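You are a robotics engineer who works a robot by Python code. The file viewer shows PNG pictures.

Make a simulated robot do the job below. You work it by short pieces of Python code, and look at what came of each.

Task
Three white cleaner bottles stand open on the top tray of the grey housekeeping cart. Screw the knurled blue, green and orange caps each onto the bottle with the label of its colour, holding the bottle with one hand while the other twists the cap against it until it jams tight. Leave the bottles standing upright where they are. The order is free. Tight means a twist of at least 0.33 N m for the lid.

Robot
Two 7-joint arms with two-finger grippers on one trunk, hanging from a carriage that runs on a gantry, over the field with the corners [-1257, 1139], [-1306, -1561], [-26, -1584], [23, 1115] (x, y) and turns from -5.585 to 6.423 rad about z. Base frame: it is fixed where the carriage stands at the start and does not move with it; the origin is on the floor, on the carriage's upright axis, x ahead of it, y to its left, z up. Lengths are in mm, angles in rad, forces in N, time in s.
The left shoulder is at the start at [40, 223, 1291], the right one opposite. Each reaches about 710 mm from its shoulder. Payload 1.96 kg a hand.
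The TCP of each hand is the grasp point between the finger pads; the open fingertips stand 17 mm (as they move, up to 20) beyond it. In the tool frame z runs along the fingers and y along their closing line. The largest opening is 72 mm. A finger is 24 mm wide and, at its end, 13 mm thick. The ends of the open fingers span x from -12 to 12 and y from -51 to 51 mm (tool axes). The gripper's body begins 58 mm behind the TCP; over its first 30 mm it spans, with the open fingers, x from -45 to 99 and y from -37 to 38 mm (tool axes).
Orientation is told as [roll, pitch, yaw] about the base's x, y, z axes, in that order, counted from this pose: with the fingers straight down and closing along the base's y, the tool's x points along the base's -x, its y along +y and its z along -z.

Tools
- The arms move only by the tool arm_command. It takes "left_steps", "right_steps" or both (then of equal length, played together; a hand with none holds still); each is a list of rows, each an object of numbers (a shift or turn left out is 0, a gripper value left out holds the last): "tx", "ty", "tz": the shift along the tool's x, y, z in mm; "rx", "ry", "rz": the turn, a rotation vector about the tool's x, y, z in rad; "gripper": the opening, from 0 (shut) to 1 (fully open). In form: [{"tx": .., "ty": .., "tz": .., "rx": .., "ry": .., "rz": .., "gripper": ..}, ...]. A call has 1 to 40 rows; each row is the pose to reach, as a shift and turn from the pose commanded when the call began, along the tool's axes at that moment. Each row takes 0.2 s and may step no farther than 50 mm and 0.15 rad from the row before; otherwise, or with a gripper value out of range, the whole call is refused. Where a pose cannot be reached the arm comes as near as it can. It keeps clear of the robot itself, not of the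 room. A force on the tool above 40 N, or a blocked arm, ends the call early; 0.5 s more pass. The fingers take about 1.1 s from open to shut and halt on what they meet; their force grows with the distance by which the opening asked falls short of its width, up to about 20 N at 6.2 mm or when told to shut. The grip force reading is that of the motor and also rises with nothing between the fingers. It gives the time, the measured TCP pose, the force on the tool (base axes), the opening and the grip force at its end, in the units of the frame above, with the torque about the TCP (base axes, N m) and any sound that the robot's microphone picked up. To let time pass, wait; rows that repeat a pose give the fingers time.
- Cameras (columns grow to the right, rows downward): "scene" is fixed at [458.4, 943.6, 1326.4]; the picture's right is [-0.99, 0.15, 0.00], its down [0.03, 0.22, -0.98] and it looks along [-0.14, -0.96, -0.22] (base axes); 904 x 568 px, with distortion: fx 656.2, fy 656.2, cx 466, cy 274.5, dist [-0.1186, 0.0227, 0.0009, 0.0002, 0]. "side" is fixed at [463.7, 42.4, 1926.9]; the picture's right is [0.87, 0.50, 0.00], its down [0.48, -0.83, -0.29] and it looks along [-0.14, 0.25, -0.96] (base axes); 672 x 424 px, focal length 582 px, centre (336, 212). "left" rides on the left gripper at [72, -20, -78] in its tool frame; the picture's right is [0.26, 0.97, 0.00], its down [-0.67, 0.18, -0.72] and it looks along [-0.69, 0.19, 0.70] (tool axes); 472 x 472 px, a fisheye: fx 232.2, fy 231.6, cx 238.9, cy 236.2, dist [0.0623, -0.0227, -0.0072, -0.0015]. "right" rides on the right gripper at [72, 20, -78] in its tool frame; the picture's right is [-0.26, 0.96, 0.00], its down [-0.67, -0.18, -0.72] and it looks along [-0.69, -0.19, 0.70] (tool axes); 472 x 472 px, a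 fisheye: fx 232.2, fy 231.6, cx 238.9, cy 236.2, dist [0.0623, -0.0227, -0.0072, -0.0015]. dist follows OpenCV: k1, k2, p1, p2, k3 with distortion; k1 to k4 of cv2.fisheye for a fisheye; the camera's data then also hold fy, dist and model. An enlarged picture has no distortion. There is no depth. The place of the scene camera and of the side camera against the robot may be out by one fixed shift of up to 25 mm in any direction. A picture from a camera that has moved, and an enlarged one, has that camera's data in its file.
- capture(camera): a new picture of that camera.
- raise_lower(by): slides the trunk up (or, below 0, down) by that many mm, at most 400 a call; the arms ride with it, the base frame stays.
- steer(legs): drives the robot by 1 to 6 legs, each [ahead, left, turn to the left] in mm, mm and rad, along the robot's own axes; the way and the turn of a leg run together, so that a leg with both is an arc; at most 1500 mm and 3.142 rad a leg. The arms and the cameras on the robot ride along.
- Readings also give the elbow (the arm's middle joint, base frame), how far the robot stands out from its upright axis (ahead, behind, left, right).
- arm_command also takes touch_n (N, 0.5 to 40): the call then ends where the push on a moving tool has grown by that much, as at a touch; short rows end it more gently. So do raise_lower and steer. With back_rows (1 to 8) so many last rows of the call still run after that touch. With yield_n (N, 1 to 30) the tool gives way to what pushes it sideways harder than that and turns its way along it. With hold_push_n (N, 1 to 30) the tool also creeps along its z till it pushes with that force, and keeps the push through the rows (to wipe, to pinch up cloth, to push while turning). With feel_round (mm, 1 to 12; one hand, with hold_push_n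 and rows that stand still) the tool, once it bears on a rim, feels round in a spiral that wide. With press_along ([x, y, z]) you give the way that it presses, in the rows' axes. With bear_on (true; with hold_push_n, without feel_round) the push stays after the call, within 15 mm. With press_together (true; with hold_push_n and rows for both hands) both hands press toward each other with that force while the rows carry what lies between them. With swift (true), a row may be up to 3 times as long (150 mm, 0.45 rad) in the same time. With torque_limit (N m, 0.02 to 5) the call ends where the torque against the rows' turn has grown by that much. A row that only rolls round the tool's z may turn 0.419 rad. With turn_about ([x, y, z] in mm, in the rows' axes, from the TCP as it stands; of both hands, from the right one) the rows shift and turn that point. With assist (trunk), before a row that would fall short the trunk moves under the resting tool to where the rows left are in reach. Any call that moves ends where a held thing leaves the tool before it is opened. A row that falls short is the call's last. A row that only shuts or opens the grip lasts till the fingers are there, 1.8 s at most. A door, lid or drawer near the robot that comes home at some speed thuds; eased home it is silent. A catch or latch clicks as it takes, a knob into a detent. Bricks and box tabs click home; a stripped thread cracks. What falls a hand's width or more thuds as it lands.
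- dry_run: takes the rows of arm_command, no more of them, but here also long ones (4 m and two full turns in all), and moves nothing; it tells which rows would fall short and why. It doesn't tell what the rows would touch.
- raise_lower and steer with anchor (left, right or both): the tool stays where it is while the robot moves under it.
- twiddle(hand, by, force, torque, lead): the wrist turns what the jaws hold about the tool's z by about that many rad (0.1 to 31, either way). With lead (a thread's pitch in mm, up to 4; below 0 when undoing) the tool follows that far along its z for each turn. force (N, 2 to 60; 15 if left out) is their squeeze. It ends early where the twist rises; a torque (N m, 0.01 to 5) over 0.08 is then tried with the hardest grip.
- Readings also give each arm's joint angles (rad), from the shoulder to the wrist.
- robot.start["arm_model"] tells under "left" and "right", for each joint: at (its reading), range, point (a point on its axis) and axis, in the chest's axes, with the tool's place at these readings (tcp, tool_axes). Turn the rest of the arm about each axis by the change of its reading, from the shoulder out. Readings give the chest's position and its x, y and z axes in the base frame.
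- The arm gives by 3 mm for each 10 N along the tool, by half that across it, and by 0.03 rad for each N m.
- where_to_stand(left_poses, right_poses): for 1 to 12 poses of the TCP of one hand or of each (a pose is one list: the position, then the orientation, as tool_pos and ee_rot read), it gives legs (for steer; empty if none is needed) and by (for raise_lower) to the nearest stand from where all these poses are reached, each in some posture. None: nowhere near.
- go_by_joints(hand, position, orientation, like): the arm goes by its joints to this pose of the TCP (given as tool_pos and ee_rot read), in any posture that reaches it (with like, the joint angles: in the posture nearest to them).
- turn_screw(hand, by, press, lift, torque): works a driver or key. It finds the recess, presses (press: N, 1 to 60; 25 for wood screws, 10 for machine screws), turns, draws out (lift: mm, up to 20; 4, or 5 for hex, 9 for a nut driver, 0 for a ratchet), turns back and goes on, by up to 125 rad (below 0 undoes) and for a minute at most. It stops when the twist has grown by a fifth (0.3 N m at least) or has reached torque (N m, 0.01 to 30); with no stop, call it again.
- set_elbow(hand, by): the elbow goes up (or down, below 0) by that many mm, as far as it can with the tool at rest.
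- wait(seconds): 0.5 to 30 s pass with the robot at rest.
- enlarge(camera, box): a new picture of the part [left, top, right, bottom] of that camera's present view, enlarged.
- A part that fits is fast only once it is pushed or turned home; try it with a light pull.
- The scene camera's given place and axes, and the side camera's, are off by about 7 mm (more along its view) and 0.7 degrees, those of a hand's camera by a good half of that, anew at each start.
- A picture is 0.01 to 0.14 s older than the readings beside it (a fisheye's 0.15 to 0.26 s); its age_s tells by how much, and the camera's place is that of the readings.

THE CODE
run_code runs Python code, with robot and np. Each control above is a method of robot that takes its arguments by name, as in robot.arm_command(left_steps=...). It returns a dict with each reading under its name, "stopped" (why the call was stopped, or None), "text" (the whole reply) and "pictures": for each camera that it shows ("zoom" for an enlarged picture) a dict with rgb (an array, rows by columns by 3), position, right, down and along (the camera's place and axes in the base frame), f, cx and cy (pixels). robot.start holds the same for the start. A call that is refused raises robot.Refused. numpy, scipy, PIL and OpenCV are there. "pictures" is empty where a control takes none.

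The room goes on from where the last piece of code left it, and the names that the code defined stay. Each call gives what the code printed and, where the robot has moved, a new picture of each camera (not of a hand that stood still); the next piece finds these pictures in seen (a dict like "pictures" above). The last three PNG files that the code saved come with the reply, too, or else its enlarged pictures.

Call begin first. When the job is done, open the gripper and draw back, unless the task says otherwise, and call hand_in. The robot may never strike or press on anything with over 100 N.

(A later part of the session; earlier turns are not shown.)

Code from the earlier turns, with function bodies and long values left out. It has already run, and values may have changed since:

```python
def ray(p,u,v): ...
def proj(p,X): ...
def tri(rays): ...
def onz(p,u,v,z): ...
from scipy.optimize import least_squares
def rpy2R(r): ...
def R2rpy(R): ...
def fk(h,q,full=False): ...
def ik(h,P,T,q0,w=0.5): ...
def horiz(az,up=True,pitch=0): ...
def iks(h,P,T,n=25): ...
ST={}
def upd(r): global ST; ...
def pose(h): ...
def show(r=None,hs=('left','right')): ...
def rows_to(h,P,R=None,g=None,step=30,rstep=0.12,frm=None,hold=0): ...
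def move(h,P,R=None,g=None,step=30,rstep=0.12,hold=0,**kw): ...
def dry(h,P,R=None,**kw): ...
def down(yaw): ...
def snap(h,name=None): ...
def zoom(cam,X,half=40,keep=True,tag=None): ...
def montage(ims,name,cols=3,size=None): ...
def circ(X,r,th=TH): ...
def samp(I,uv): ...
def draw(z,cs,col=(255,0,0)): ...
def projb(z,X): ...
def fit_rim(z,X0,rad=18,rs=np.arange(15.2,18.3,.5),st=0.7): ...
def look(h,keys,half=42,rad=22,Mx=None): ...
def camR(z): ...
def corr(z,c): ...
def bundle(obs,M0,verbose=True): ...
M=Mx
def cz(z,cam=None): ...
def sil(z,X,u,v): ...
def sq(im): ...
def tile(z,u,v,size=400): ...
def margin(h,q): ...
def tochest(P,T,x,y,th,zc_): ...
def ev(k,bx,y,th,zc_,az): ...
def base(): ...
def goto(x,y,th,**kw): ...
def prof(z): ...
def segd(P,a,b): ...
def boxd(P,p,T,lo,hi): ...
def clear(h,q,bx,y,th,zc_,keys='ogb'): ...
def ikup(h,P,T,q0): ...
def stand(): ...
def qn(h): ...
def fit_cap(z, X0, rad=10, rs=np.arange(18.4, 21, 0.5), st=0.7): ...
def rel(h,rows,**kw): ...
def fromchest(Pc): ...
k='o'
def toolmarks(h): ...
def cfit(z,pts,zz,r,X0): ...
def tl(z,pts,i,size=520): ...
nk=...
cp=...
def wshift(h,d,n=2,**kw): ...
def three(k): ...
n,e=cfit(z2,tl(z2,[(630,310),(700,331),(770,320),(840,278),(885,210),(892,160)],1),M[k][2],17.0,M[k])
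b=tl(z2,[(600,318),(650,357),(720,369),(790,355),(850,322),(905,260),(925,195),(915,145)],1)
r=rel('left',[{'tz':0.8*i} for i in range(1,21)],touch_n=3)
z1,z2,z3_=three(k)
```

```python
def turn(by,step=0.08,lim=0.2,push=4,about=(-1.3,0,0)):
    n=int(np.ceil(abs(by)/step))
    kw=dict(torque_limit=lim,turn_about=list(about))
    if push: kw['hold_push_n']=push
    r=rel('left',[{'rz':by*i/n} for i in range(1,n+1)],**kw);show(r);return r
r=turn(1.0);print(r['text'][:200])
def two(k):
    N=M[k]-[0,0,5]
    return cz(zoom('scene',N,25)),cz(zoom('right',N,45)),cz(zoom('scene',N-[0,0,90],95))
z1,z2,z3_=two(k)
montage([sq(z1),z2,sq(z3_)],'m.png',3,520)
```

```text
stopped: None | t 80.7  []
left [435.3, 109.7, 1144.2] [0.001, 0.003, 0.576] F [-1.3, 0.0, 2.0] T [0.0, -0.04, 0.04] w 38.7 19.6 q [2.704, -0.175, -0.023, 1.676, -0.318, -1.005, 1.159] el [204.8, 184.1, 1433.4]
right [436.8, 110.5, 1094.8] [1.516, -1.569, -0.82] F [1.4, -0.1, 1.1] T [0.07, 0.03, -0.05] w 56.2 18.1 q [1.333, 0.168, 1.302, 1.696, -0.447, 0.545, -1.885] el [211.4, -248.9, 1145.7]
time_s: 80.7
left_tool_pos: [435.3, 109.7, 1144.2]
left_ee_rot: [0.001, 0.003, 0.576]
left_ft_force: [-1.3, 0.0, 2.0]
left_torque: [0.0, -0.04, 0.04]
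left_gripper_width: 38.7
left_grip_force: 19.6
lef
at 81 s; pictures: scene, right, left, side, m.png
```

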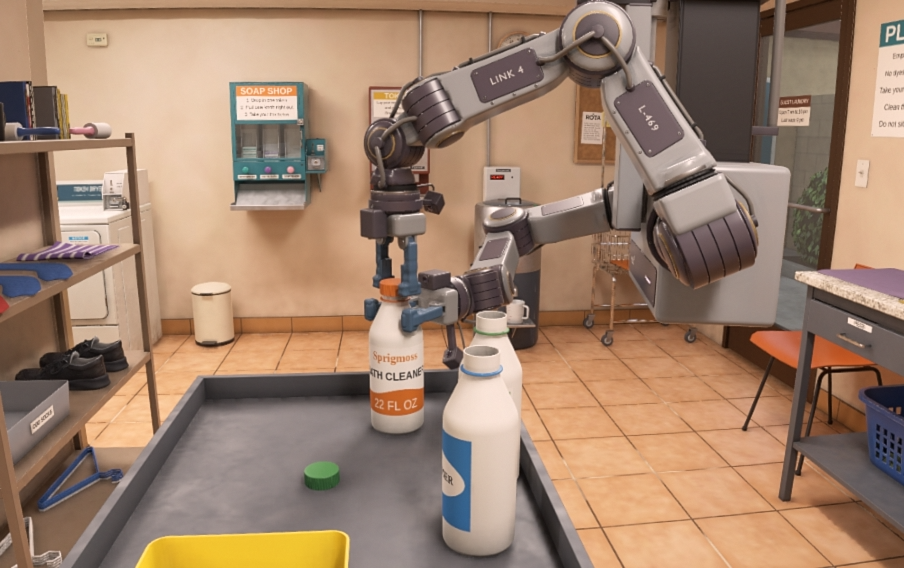

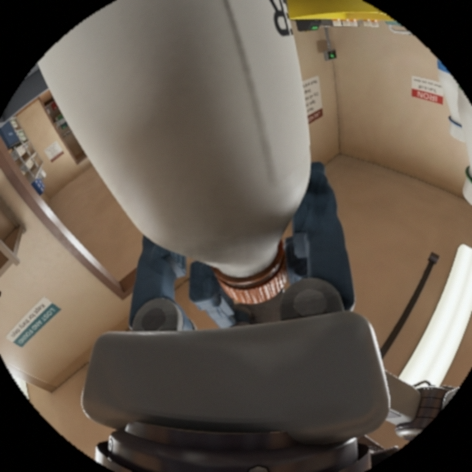

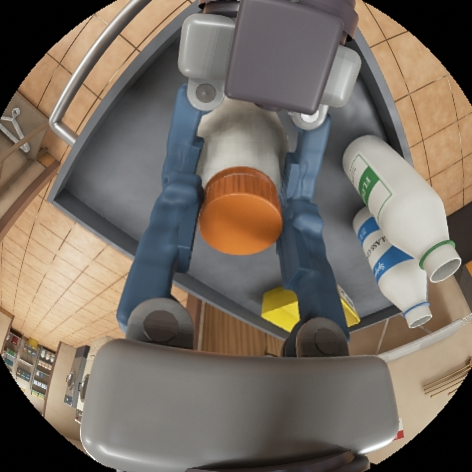

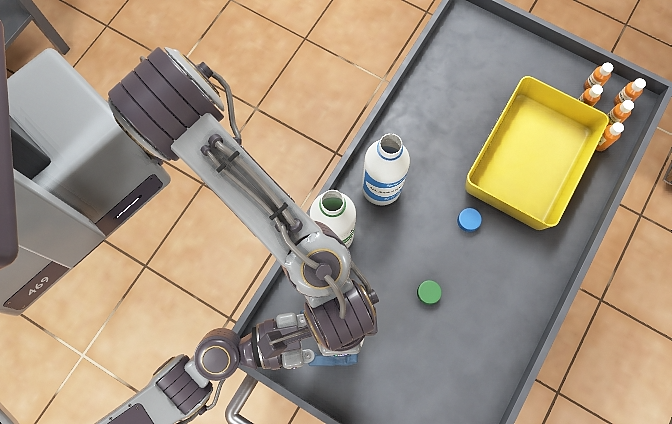

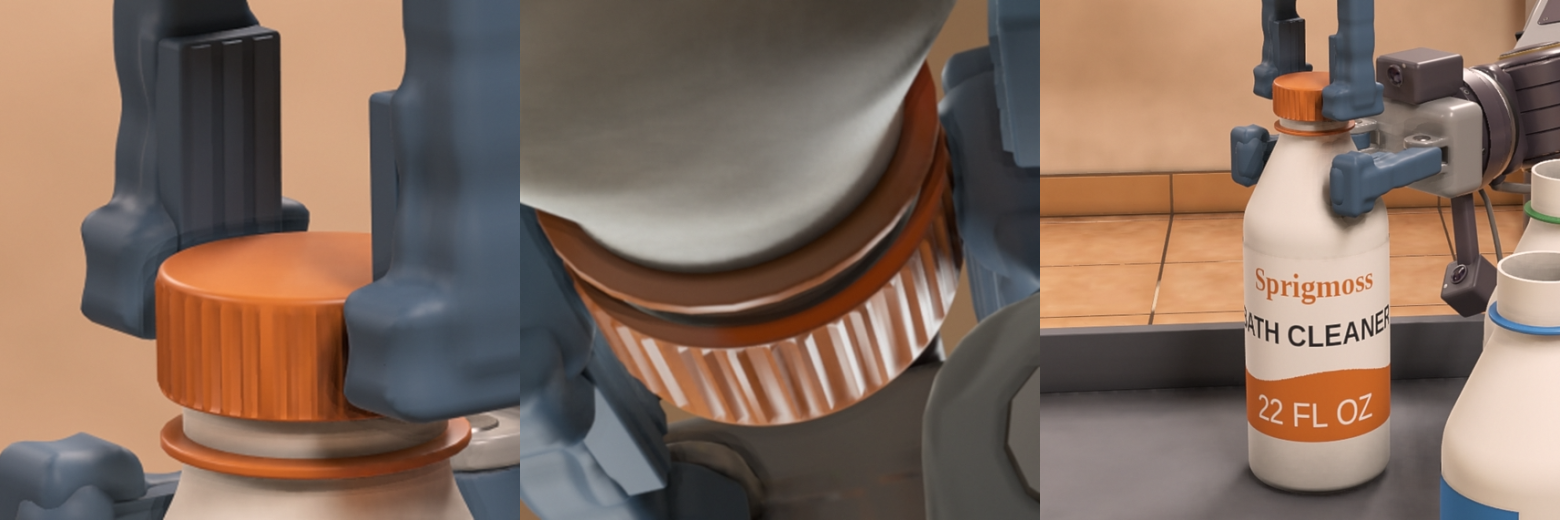

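```python
tot=1.0
for i in range(3):
    y0=ST['left_ee_rot'][2]
    r=turn(1.0)
    d=(y0-ST['left_ee_rot'][2])%(2*np.pi);tot+=d if d<4 else d-2*np.pi
    print('total',tot,r['text'].split('left joints allow')[-1][:50])
    if r['stopped'] or np.linalg.norm(ST['left_ft_force'][:2])>6: break
z1,z2,z3_=two(k)
montage([sq(z1),z2,sq(z3_)],'m.png',3,520)
```

```text
stopped: None | t 83.8  []
left [436.2, 111.1, 1143.0] [0.0, -0.004, -0.429] F [-0.2, 0.4, 2.8] T [0.01, 0.02, 0.06] w 38.7 19.7 q [2.681, -0.276, -0.185, 1.66, -0.602, -0.965, 0.297] el [202.3, 168.0, 1428.1]
right [436.5, 110.4, 1094.8] [1.379, -1.567, -0.684] F [0.9, 0.6, 0.7] T [0.01, 0.01, -0.04] w 55.3 18.4 q [1.333, 0.169, 1.3, 1.698, -0.447, 0.545, -1.887] el [211.4, -248.9, 1145.7]
total 2.005  a turn about the tool's z of: [0.175, -3.665]
tru
stopped: stopped in row 12 (right hand): the arm was blocked; the commanded pose is now the measured one | t 86.6  []
left [435.8, 113.2, 1143.1] [-0.001, -0.005, -1.184] F [0.3, -0.6, 0.6] T [0.03, 0.0, 0.02] w 38.7 19.2 q [2.641, -0.344, -0.311, 1.628, -0.805, -0.929, -0.354] el [201.2, 152.0, 1421.0]
right [436.5, 110.5, 1094.8] [1.054, -1.568, -0.358] F [-0.2, -0.5, 0.4] T [0.01, -0.03, -0.02] w 55.3 17.8 q [1.335, 0.169, 1.302, 1.698, -0.447, 0.545, -1.887] el [211.4, -248.9, 1145.7]
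total 2.76  a turn about the tool's z of: [0.0, -4.363]
the l
at 87 s; pictures: scene, right, left, side, m.png
```

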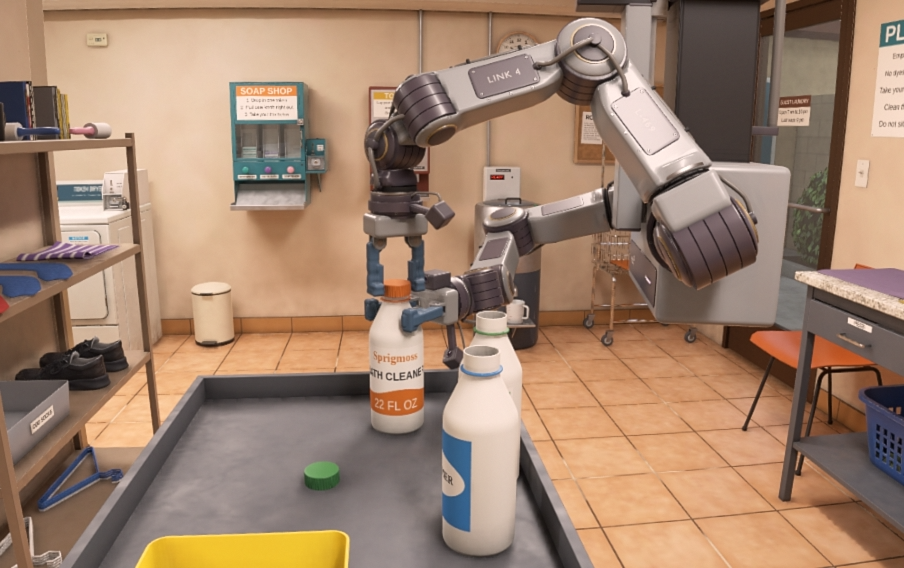

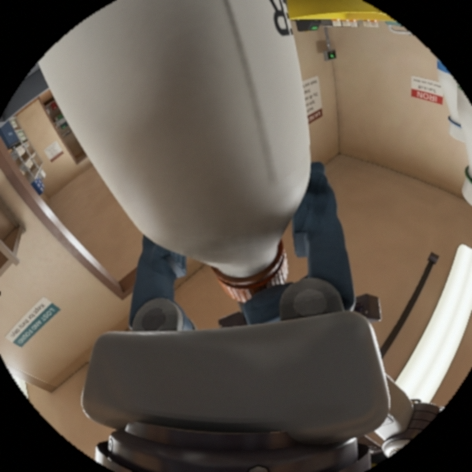

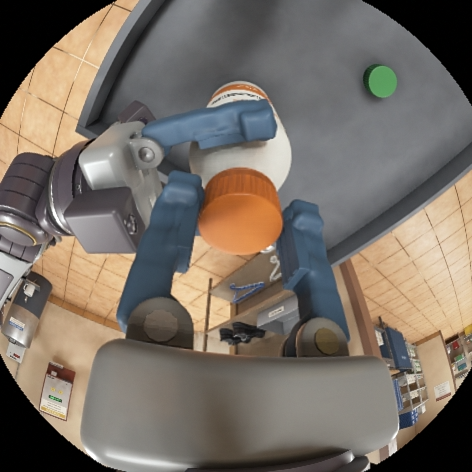

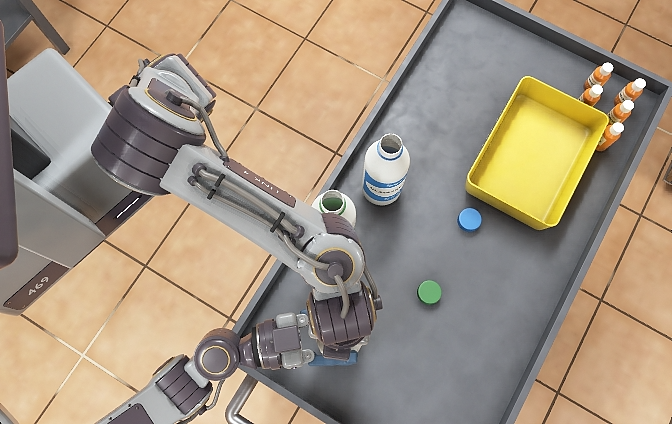

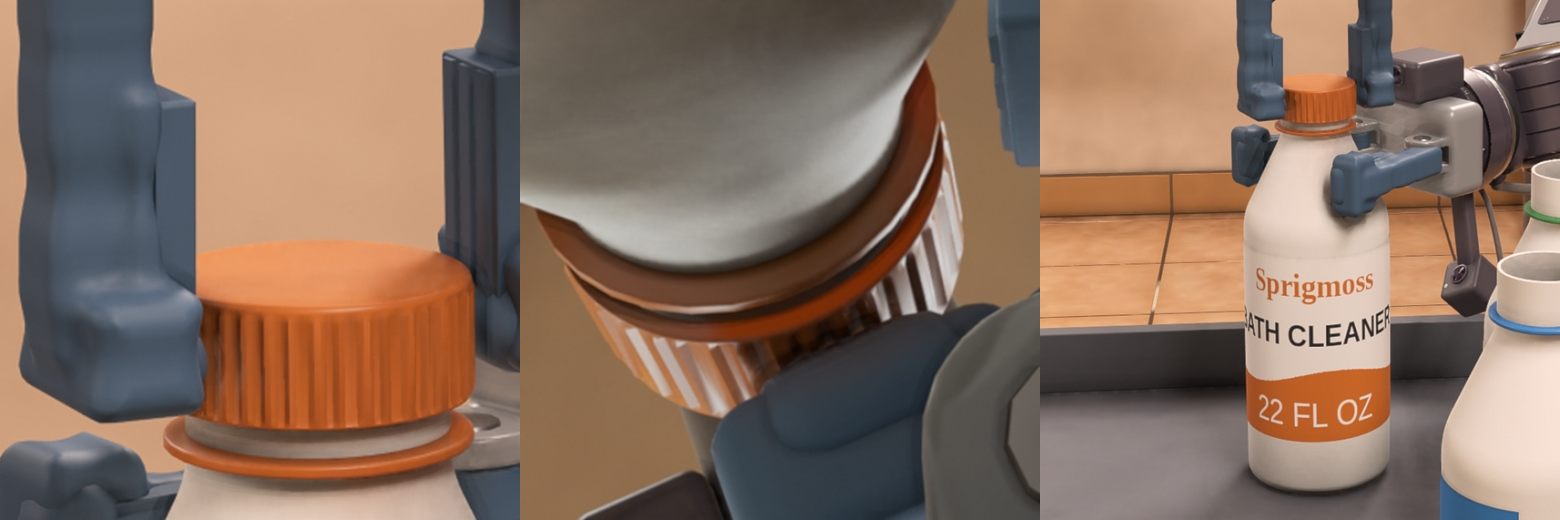

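```python
print(r['text'])
print(robot.dry_run(left_steps=[{'rz':0.1*i} for i in range(1,17)])['text'])
z1=cz(zoom('scene',M[k]+[-20,0,10],60));z2=cz(zoom('left',M[k]+[-45,-35,0],110))
montage([sq(z1),z2],'m.png',3,560)
```

```text
time_s: 86.6
left_tool_pos: [435.8, 113.2, 1143.1]
left_ee_rot: [-0.001, -0.005, -1.184]
left_ft_force: [0.3, -0.6, 0.6]
left_torque: [0.03, 0.0, 0.02]
left_gripper_width: 38.7
left_grip_force: 19.2
left_joint angles: [2.641, -0.344, -0.311, 1.628, -0.805, -0.929, -0.354]
left_elbow: [201.2, 152.0, 1421.0]
right_tool_pos: [436.5, 110.5, 1094.8]
right_ee_rot: [1.054, -1.568, -0.358]
right_ft_force: [-0.2, -0.5, 0.4]
right_torque: [0.01, -0.03, -0.02]
right_gripper_width: 55.3
right_grip_force: 17.8
right_joint angles: [1.335, 0.169, 1.302, 1.698, -0.447, 0.545, -1.887]
right_elbow: [211.4, -248.9, 1145.7]
left joints allow a turn about the tool's z of: [0.0, -4.363]
the left upper arm leant on something, up to 31 N
trunk travel left (down, up): [-617.0, 223.0]
robot x, y, heading: [-10.7, 61.3, -0.259]
stands out: [466.0, 94.0, 288.0, 296.0]
chest position: [-11.2, 60.2, 1213.4]
chest axes: [[0.9666, -0.2562, 0.0], [0.2562, 0.9666, -0.0001], [0.0, 0.0001, 1.0]]
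stops so far: 1
stopped in row 12 (right hand): the arm was blocked; the commanded pose is now the measured one
every row is in reach
at 87 s; pictures: scene, side, m.png
```

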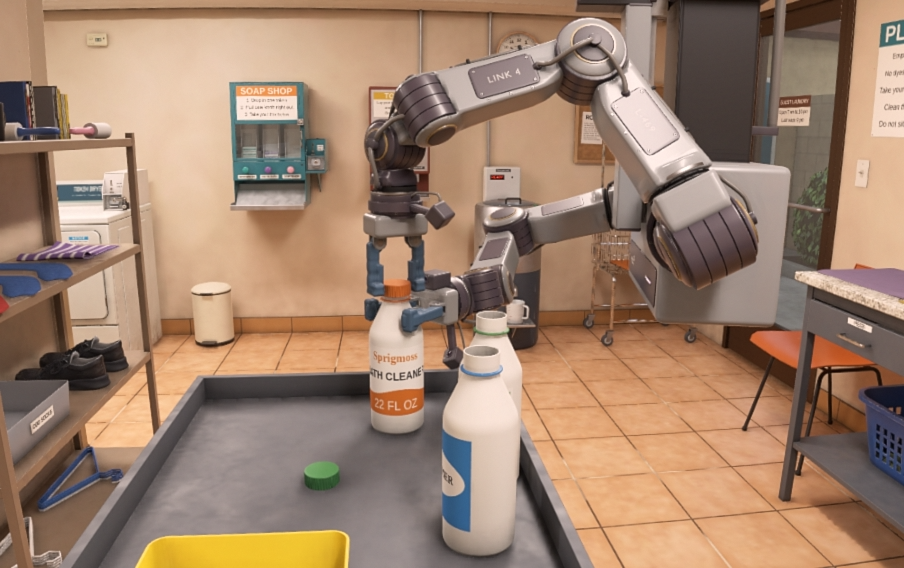

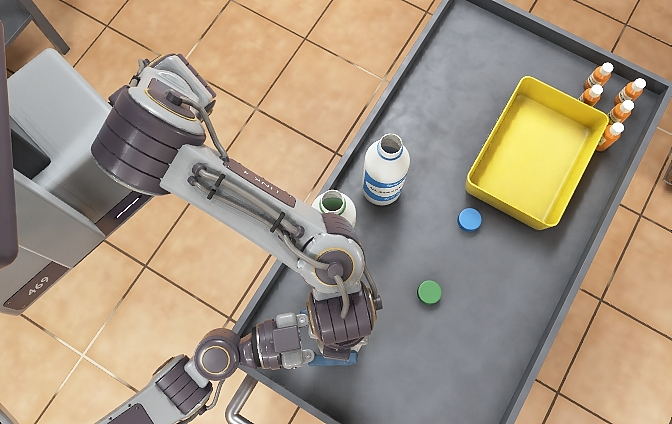

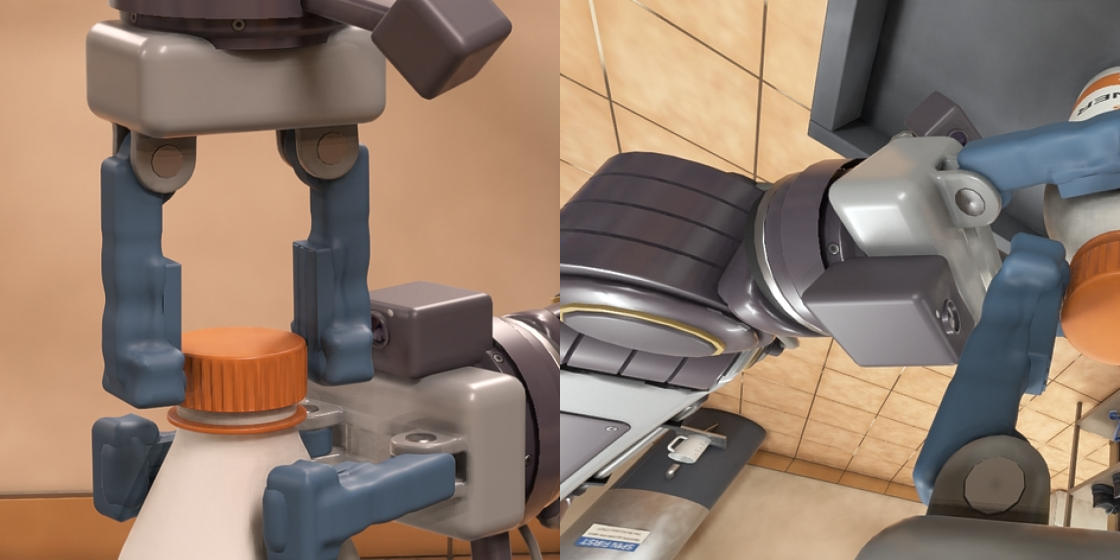

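```python
def show(r=None,hs=('left','right')):
    if r is not None:
        known=('time_s','left_','right_','trunk travel','robot x','stands out','chest ')
        print('stopped:',r.get('stopped'),'| t',r.get('time_s'),[l for l in r['text'].split('\n') if not l.startswith(known) and l!=r.get('stopped')])
    for h in hs:
        print('  ',h,ST[h+'_tool_pos'],ST[h+'_ee_rot'],'F',ST[h+'_ft_force'],'T',ST[h+'_torque'],'w',ST[h+'_gripper_width'],ST[h+'_grip_force'],'q',ST[h+'_joint angles'],'el',ST[h+'_elbow'])
r=rel('left',[{'gripper':0.72}]*2);show(r)
r=move('left',[436.0,110.6,1143.5],down(-0.2),rstep=0.1);show(r,['left'])
r=move('left',[436.0,110.6,1143.5],down(1.9),rstep=0.12);show(r)
z1,z2,z3_=three(k)
montage([sq(cz(zoom('scene',M[k],35))),z2,z3_],'m.png',3,520)
```

```text
stopped: None | t 87.6 ["left joints allow a turn about the tool's z of: [0.0, -4.363]", 'the left upper arm leant on something, up to 14 N', 'stops so far: 1']
   left [435.8, 113.1, 1143.1] [-0.001, -0.005, -1.184] F [-0.2, 0.7, -0.6] T [-0.03, -0.03, 0.04] w 51.6 0.1 q [2.641, -0.344, -0.311, 1.628, -0.805, -0.929, -0.356] el [201.2, 152.0, 1421.0]
   right [436.4, 110.4, 1094.8] [1.334, -1.57, -0.639] F [-0.4, -2.0, -0.2] T [0.03, -0.03, -0.01] w 55.3 17.8 q [1.333, 0.169, 1.3, 1.698, -0.447, 0.545, -1.887] el [211.4, -248.9, 1145.7]
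stopped: None | t 90.1 ["left joints allow a turn about the tool's z of: [0.698, -3.491]", 'the left upper arm leant on something, up to 6 N', 'stops so far: 1']
   left [436.4, 108.7, 1143.2] [0.0, -0.001, -0.201] F [0.5, -0.3, 0.1] T [-0.03, 0.01, 0.04] w 51.6 0.0 q [2.695, -0.218, -0.089, 1.667, -0.436, -0.988, 0.445] el [200.7, 177.8, 1432.2]
stopped: None | t 94.2 ["left joints allow a turn about the tool's z of: [2.793, -1.396]", 'stops so far: 1']
   left [434.5, 111.9, 1144.6] [0.003, 0.001, 1.902] F [-1.1, 0.0, -0.2] T [-0.01, 0.0, -0.01] w 51.6 0.1 q [2.681, 0.026, 0.278, 1.677, 0.269, -1.009, 2.171] el [219.1, 227.5, 1435.2]
   right [436.3, 110.4, 1094.8] [0.817, -1.569, -0.121] F [0.1, -0.8, 0.3] T [-0.02, 0.01, -0.03] w 55.3 18.1 q [1.335, 0.169, 1.302, 1.698, -0.443, 0.545, -1.885] el [210.6, -249.8, 1145.1]
at 94 s; pictures: scene, right, left, side, m.png
```

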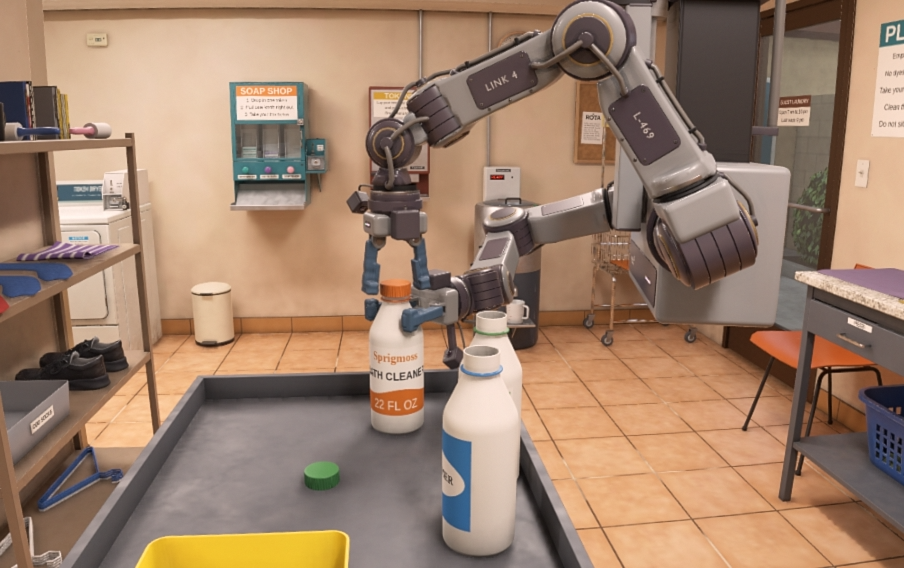

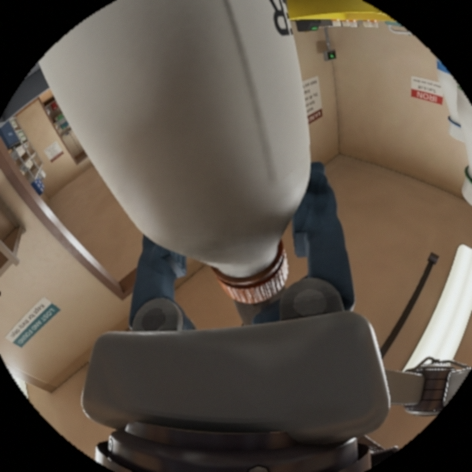

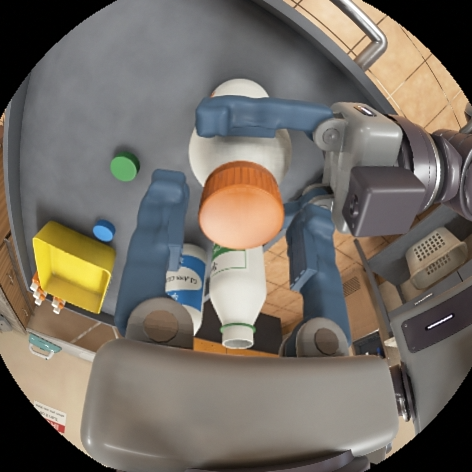

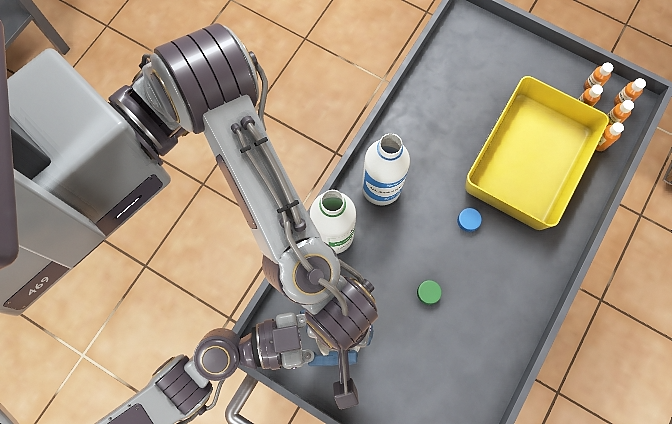

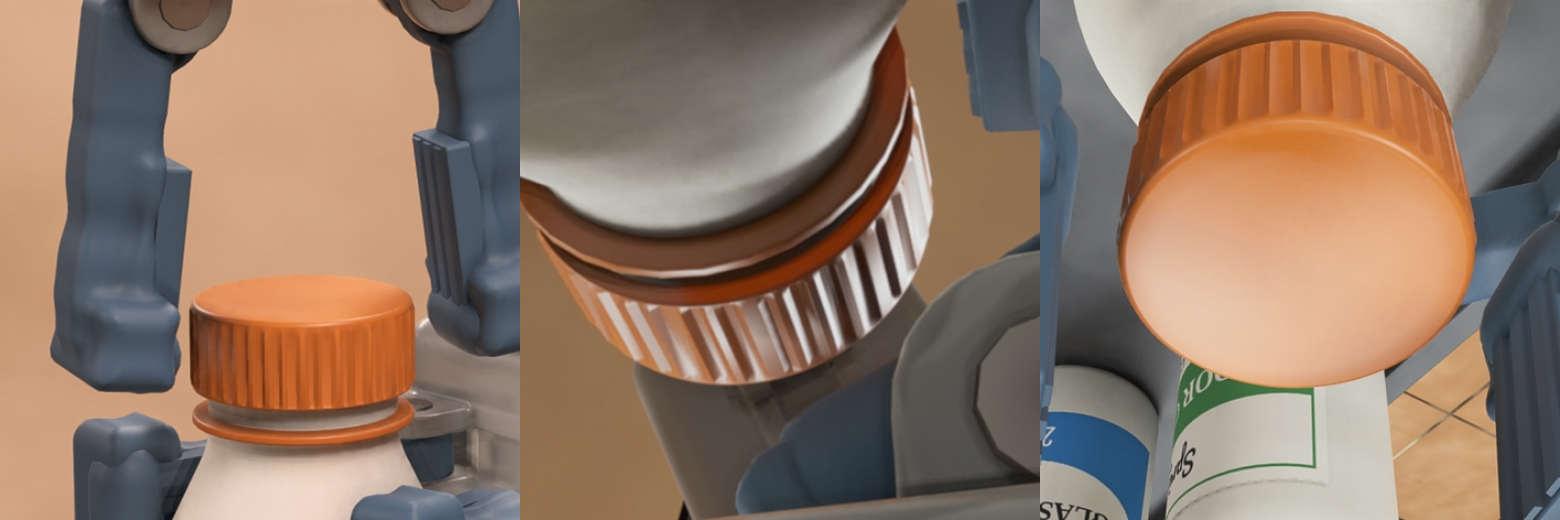

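```python
r=wshift('left',[1.0,-0.8,-1.5],2);show(r,['left'])
r=rel('left',[{'gripper':0.6},{'gripper':0.0},{'gripper':0.0}]);show(r)
y0=ST['left_ee_rot'][2]
r=turn(1.6,step=0.06,lim=0.2,push=3,about=(0,0,0));tot+=y0-ST['left_ee_rot'][2];print(tot)
z1,z2,z3_=two(k)
montage([sq(z1),z2,sq(z3_)],'m.png',3,520)
```

```text
stopped: None | t 94.9 ["left joints allow a turn about the tool's z of: [2.793, -1.396]", 'stops so far: 1']
   left [436.3, 111.0, 1142.8] [0.003, 0.001, 1.9] F [0.2, 0.4, -0.4] T [-0.03, -0.03, -0.03] w 51.6 0.1 q [2.674, 0.024, 0.276, 1.676, 0.267, -1.005, 2.169] el [222.9, 228.2, 1434.8]
stopped: None | t 96.0 ["left joints allow a turn about the tool's z of: [2.793, -1.396]", 'stops so far: 1']
   left [436.1, 110.7, 1142.7] [0.003, -0.001, 1.9] F [-0.5, 0.2, 0.5] T [-0.03, 0.0, 0.03] w 38.7 20.3 q [2.674, 0.024, 0.278, 1.676, 0.267, -1.005, 2.169] el [219.6, 228.3, 1434.5]
   right [436.4, 110.4, 1094.8] [1.08, -1.568, -0.384] F [1.1, -1.0, 0.4] T [-0.01, 0.0, 0.02] w 55.3 18.1 q [1.335, 0.169, 1.302, 1.698, -0.445, 0.545, -1.885] el [209.4, -246.4, 1146.2]
stopped: None | t 101.9 ["left joints allow a turn about the tool's z of: [1.396, -2.967]", 'stops so far: 1']
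   left [438.3, 111.5, 1140.4] [0.001, 0.002, 0.31] F [-1.3, -0.4, 2.4] T [0.03, 0.01, 0.2] w 38.7 20.3 q [2.698, -0.134, 0.033, 1.679, -0.201, -1.005, 0.826] el [206.5, 197.0, 1434.4]
   right [436.5, 110.5, 1094.8] [0.939, -1.567, -0.246] F [0.7, -0.8, 0.2] T [0.05, 0.01, -0.11] w 55.3 17.5 q [1.333, 0.168, 1.302, 1.698, -0.447, 0.55, -1.887] el [209.4, -246.4, 1146.2]
4.35
at 102 s; pictures: scene, right, left, side, m.png
```

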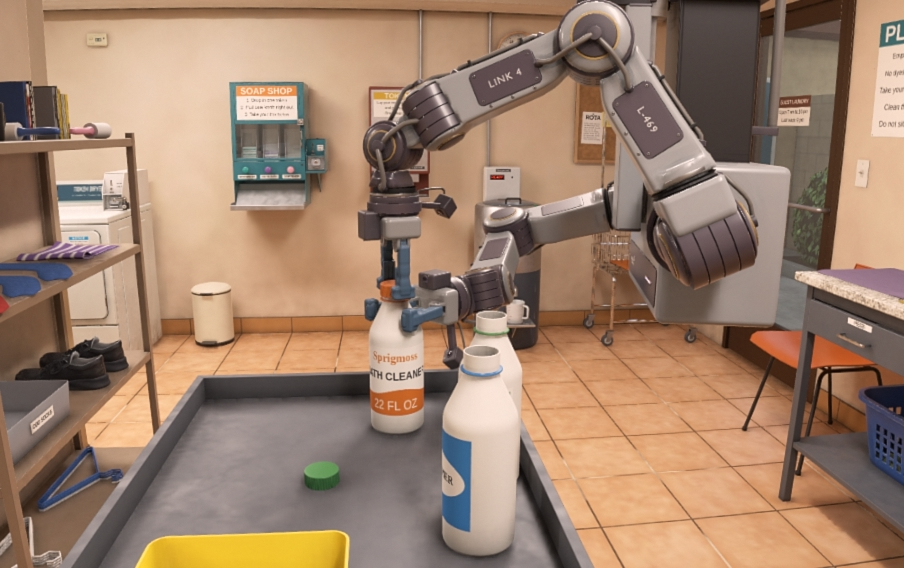

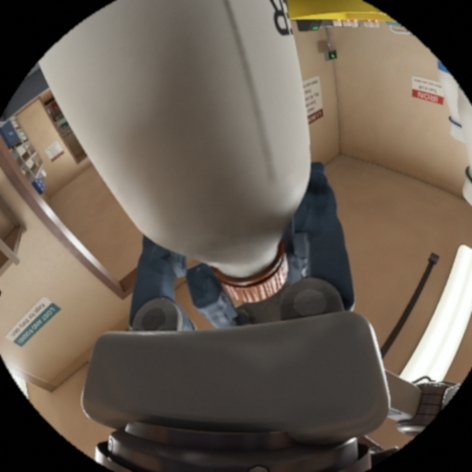

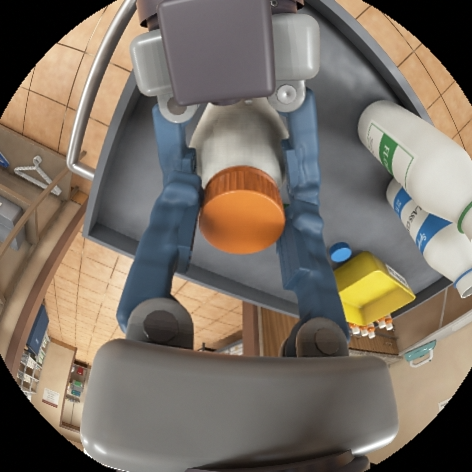

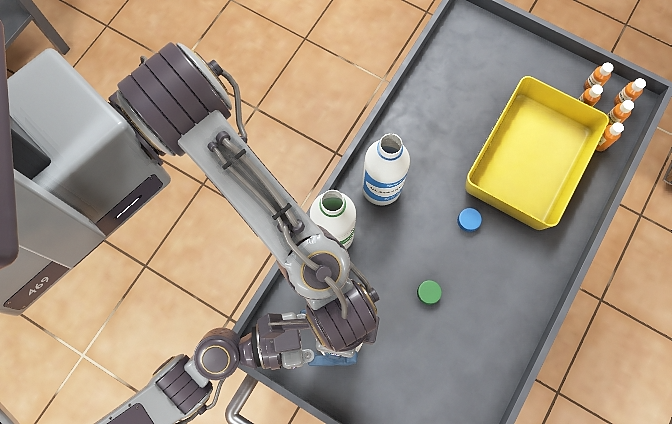

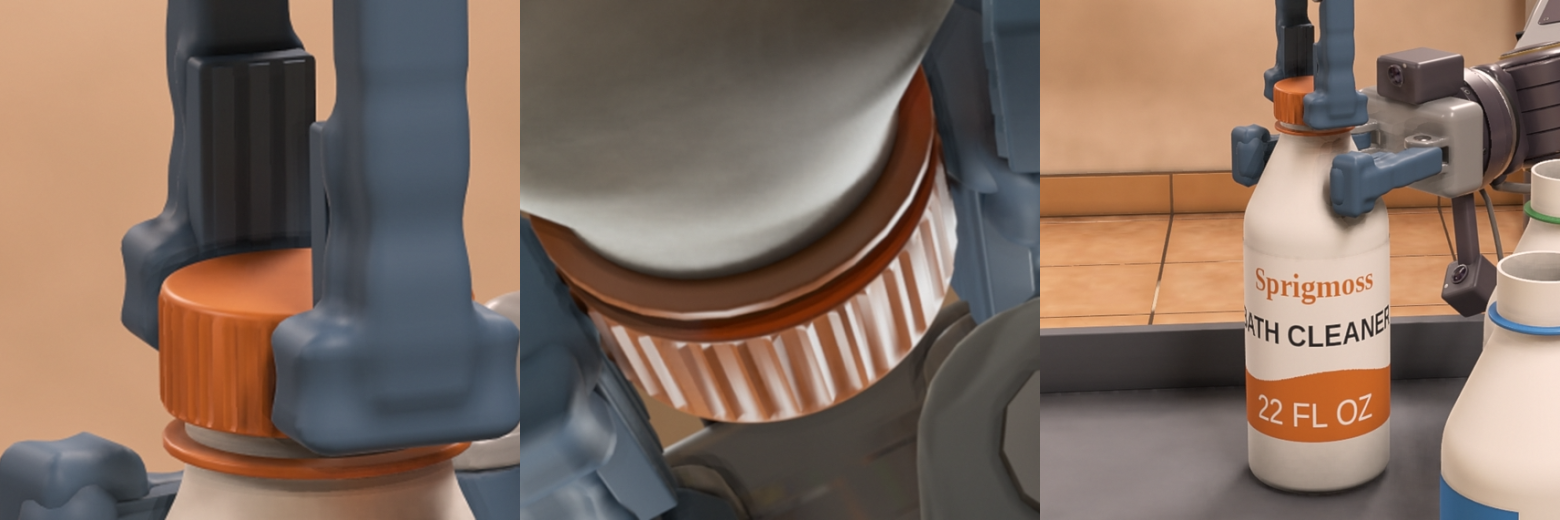

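```python
def tq(n=3):
    a=[];b=[]
    for i in range(n):
        upd(robot.wait(seconds=0.5));a.append(ST['left_torque'][2]);b.append(ST['right_torque'][2])
    return round(float(np.mean(a)),3),round(float(np.mean(b)),3)
def snug(target=0.44,inc=0.05,nmax=10):
    for i in range(nmax):
        r=rel('left',[{'rz':inc/2},{'rz':inc},{'rz':inc}],torque_limit=0.3)
        t0=ST['left_torque'][2];t=tq(2)
        ex=[l for l in r['text'].split('\n') if not l.startswith(('time_s','left_','right_','trunk travel','robot x','stands out','chest ','stops so'))]
        print(i,'yaw',ST['left_ee_rot'][2],'z',ST['left_tool_pos'][2],'T',t0,t,'F',ST['left_ft_force'],'w',ST['left_gripper_width'],ST['right_gripper_width'],ex)
        if t[0]>=target or r['stopped'] or len(ex)>1: break
print(tq());snug(nmax=6)
z1,z2,z3_=two(k)
montage([sq(z1),z2,sq(z3_)],'m.png',3,520)
```

```text
(0.157, -0.15)
0 yaw 0.255 z 1140.4 T 0.2 (0.23, -0.185) F [-0.1, -0.3, 3.6] w 38.7 55.3 ["left joints allow a turn about the tool's z of: [1.396, -2.967]"]
1 yaw 0.208 z 1140.4 T 0.28 (0.275, -0.255) F [-0.3, -0.1, 0.3] w 38.7 55.3 ["left joints allow a turn about the tool's z of: [1.396, -3.142]"]
2 yaw 0.164 z 1140.3 T 0.32 (0.31, -0.255) F [-1.1, -0.3, 3.5] w 38.7 55.3 ["left joints allow a turn about the tool's z of: [1.222, -3.142]"]
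3 yaw 0.115 z 1140.3 T 0.34 (0.32, -0.32) F [-1.3, -0.4, -0.2] w 38.7 54.9 ["left joints allow a turn about the tool's z of: [1.222, -3.142]"]
4 yaw 0.066 z 1140.3 T 0.41 (0.365, -0.325) F [0.3, 0.7, 0.4] w 38.7 54.5 ["left joints allow a turn about the tool's z of: [1.222, -3.142]"]
5 yaw 0.011 z 1140.3 T 0.37 (0.33, -0.305) F [2.0, 1.9, 2.6] w 38.7 53.7 ["left joints allow a turn about the tool's z of: [1.047, -3.316]"]
at 114 s; pictures: scene, right, left, side, m.png
```

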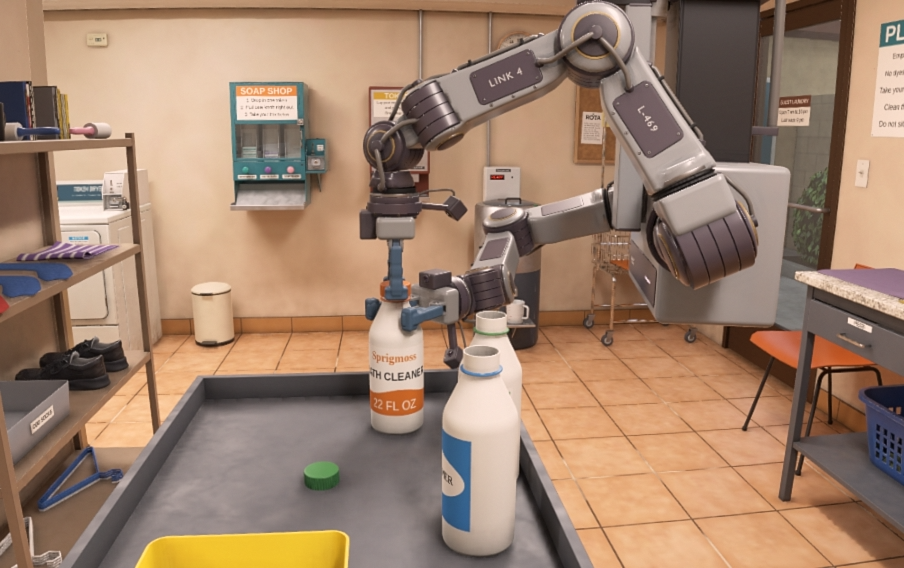

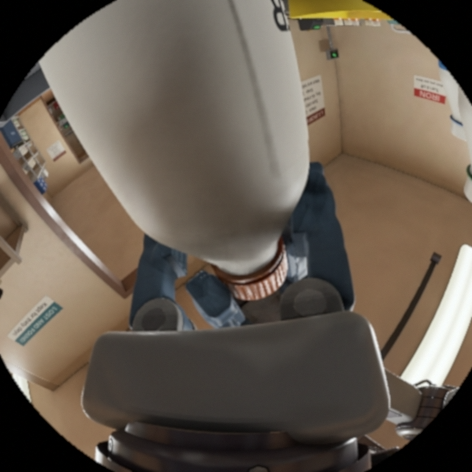

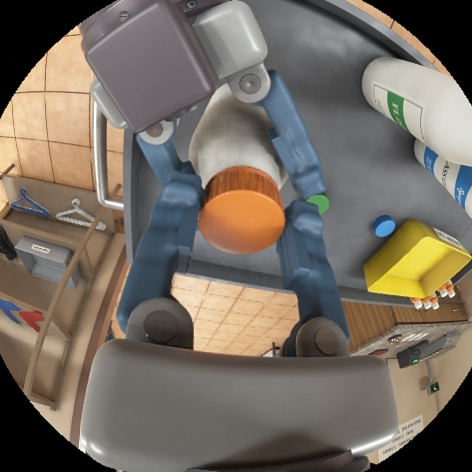

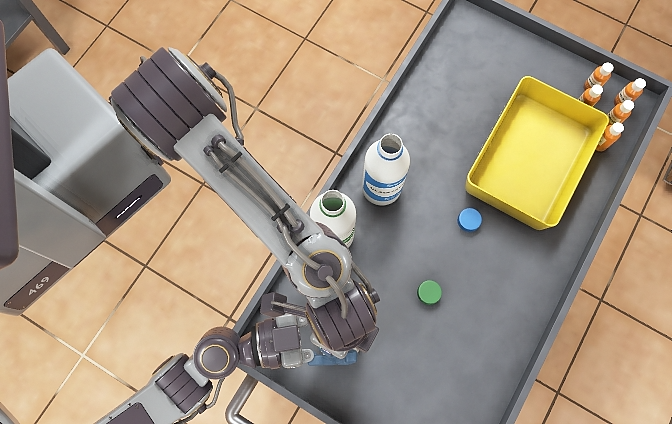

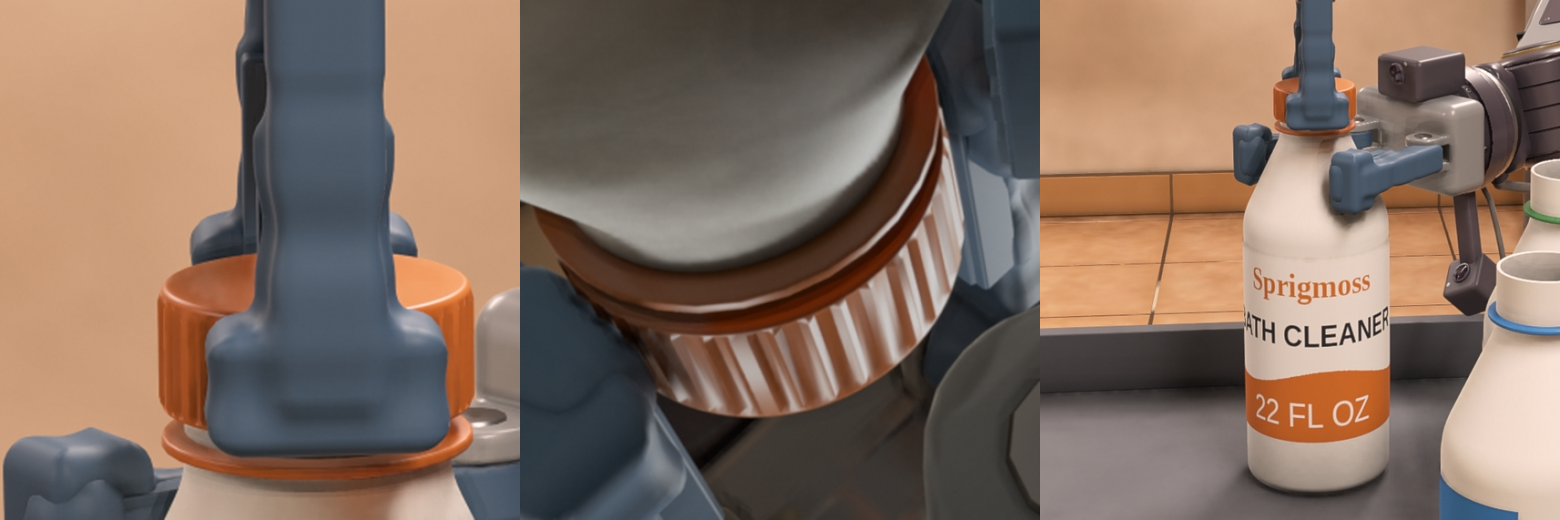

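```python
upd(robot.wait(seconds=0.5));show(None)
for i in range(4):
    r=rel('right',[{'tx':0.5},{'tx':1.0},{'tx':1.0},{'tx':1.0}]);show(r)
    if ST['right_ft_force'][2]>13: break
```

```text
left [438.4, 111.8, 1140.3] [-0.001, -0.001, 0.011] F [1.5, 1.4, 2.3] T [-0.03, -0.01, 0.3] w 38.7 19.8 q [2.698, -0.166, -0.014, 1.679, -0.29, -0.995, 0.574] el [205.1, 188.7, 1434.6]
   right [436.2, 112.0, 1094.7] [1.524, -1.562, -0.837] F [-1.3, -0.9, 4.5] T [0.05, 0.07, -0.34] w 53.7 19.0 q [1.332, 0.168, 1.304, 1.705, -0.45, 0.56, -1.887] el [210.5, -246.2, 1148.0]
stopped: None | t 115.7 ["right joints allow a turn about the tool's z of: [4.014, -2.094]", 'stops so far: 1']
   left [438.6, 111.7, 1140.3] [-0.002, -0.001, 0.01] F [2.9, 1.0, 2.2] T [-0.11, 0.02, 0.3] w 38.7 20.6 q [2.697, -0.166, -0.014, 1.679, -0.29, -0.995, 0.574] el [205.1, 188.7, 1434.6]
   right [436.3, 111.9, 1094.7] [1.481, -1.561, -0.795] F [-4.4, -0.1, 6.5] T [-0.01, 0.08, -0.37] w 53.7 19.0 q [1.333, 0.169, 1.304, 1.703, -0.449, 0.56, -1.885] el [210.5, -246.2, 1148.0]
stopped: None | t 116.6 ["right joints allow a turn about the tool's z of: [4.014, -2.094]", 'stops so far: 1']
   left [438.5, 111.6, 1140.3] [-0.004, -0.001, 0.011] F [2.5, 1.9, 2.3] T [-0.23, -0.02, 0.29] w 38.7 20.3 q [2.698, -0.164, -0.014, 1.679, -0.29, -0.993, 0.574] el [205.1, 188.7, 1434.6]
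   right [436.3, 111.8, 1094.7] [1.567, -1.563, -0.881] F [-2.6, -0.4, 9.5] T [-0.01, 0.12, -0.32] w 53.7 18.7 q [1.332, 0.169, 1.304, 1.705, -0.45, 0.56, -1.887] el [210.5, -246.2, 1148.0]
stopped: None | t 117.5 ["right joints allow a turn about the tool's z of: [4.014, -2.094]", 'stops so far: 1']
   left [438.5, 111.7, 1140.3] [-0.007, -0.001, 0.009] F [2.1, 3.2, 2.4] T [-0.26, 0.06, 0.29] w 38.7 20.1 q [2.698, -0.161, -0.014, 1.681, -0.291, -0.993, 0.572] el [206.6, 186.7, 1433.5]
   right [436.4, 111.9, 1094.7] [1.516, -1.562, -0.832] F [-3.3, -3.0, 11.9] T [-0.07, 0.15, -0.27] w 53.7 18.7 q [1.333, 0.168, 1.304, 1.705, -0.45, 0.56, -1.885] el [210.5, -246.2, 1148.0]
stopped: None | t 118.4 ["right joints allow a turn about the tool's z of: [4.014, -2.094]", 'stops so far: 1']
   left [438.5, 111.8, 1140.2] [-0.007, -0.001, 0.009] F [0.9, 2.8, 2.4] T [-0.29, 0.08, 0.29] w 38.7 19.8 q [2.698, -0.161, -0.014, 1.681, -0.291, -0.993, 0.572] el [201.8, 189.7, 1437.3]
   right [436.4, 111.9, 1094.7] [1.559, -1.562, -0.873] F [-2.8, -2.0, 12.6] T [-0.07, 0.12, -0.3] w 53.7 18.6 q [1.333, 0.168, 1.304, 1.705, -0.45, 0.56, -1.885] el [210.5, -246.2, 1148.0]
at 118 s; pictures: scene, side
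```

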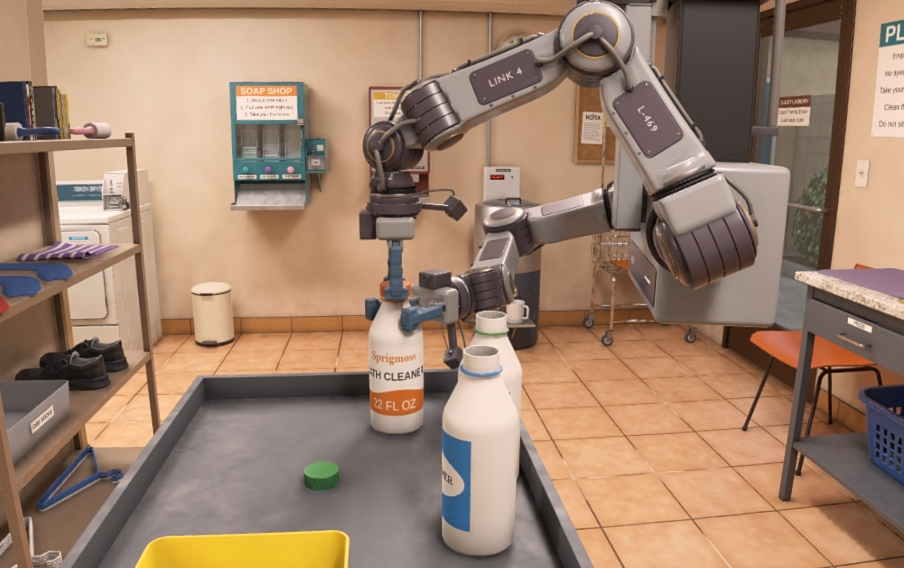

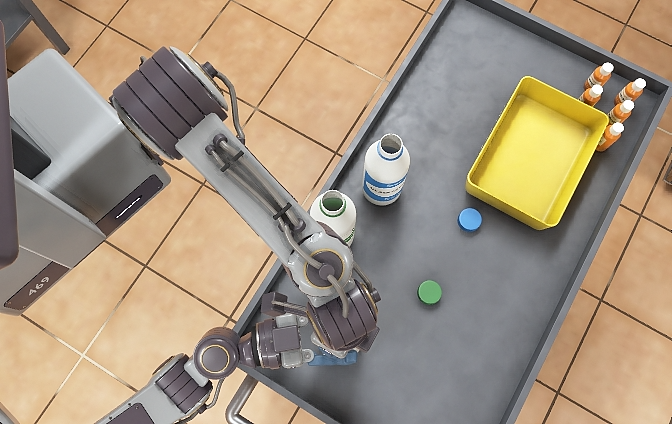

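```python
r=rel('left',[{'gripper':0.72}]*2);show(r)
r=move('left',[436.2,110.6,1142.5],down(1.6),rstep=0.12);show(r)
z1,z2,z3_=three(k);z4=cz(zoom('scene',M[k]-[0,0,95],95))
montage([sq(cz(zoom('scene',M[k],35))),z3_,sq(z4)],'m.png',3,520)
```

```text
stopped: None | t 119.8 ["left joints allow a turn about the tool's z of: [1.222, -3.316]", 'stops so far: 1']
   left [438.8, 112.0, 1140.4] [-0.011, 0.0, 0.014] F [0.6, -0.3, 0.5] T [-0.02, -0.03, -0.01] w 51.8 0.2 q [2.697, -0.157, -0.014, 1.681, -0.291, -0.991, 0.574] el [204.9, 192.4, 1436.0]
   right [436.6, 112.3, 1094.6] [1.581, -1.564, -0.89] F [-2.7, -1.1, 12.1] T [-0.08, 0.13, -0.06] w 53.7 18.8 q [1.335, 0.168, 1.304, 1.7, -0.447, 0.552, -1.881] el [209.1, -249.8, 1148.1]
stopped: None | t 123.2 ["left joints allow a turn about the tool's z of: [2.618, -1.745]", 'stops so far: 1']
   left [435.0, 109.3, 1141.4] [0.004, -0.013, 1.588] F [-0.1, 0.8, 0.2] T [0.0, -0.03, 0.03] w 51.8 0.0 q [2.681, 0.002, 0.264, 1.679, 0.241, -1.014, 1.878] el [216.0, 223.2, 1435.2]
   right [436.8, 112.3, 1094.7] [1.729, -1.567, -1.035] F [-1.5, -0.7, 13.6] T [-0.09, 0.1, -0.05] w 53.7 18.9 q [1.335, 0.169, 1.302, 1.7, -0.447, 0.548, -1.881] el [209.1, -249.8, 1148.1]
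at 123 s; pictures: scene, right, left, side, m.png
```

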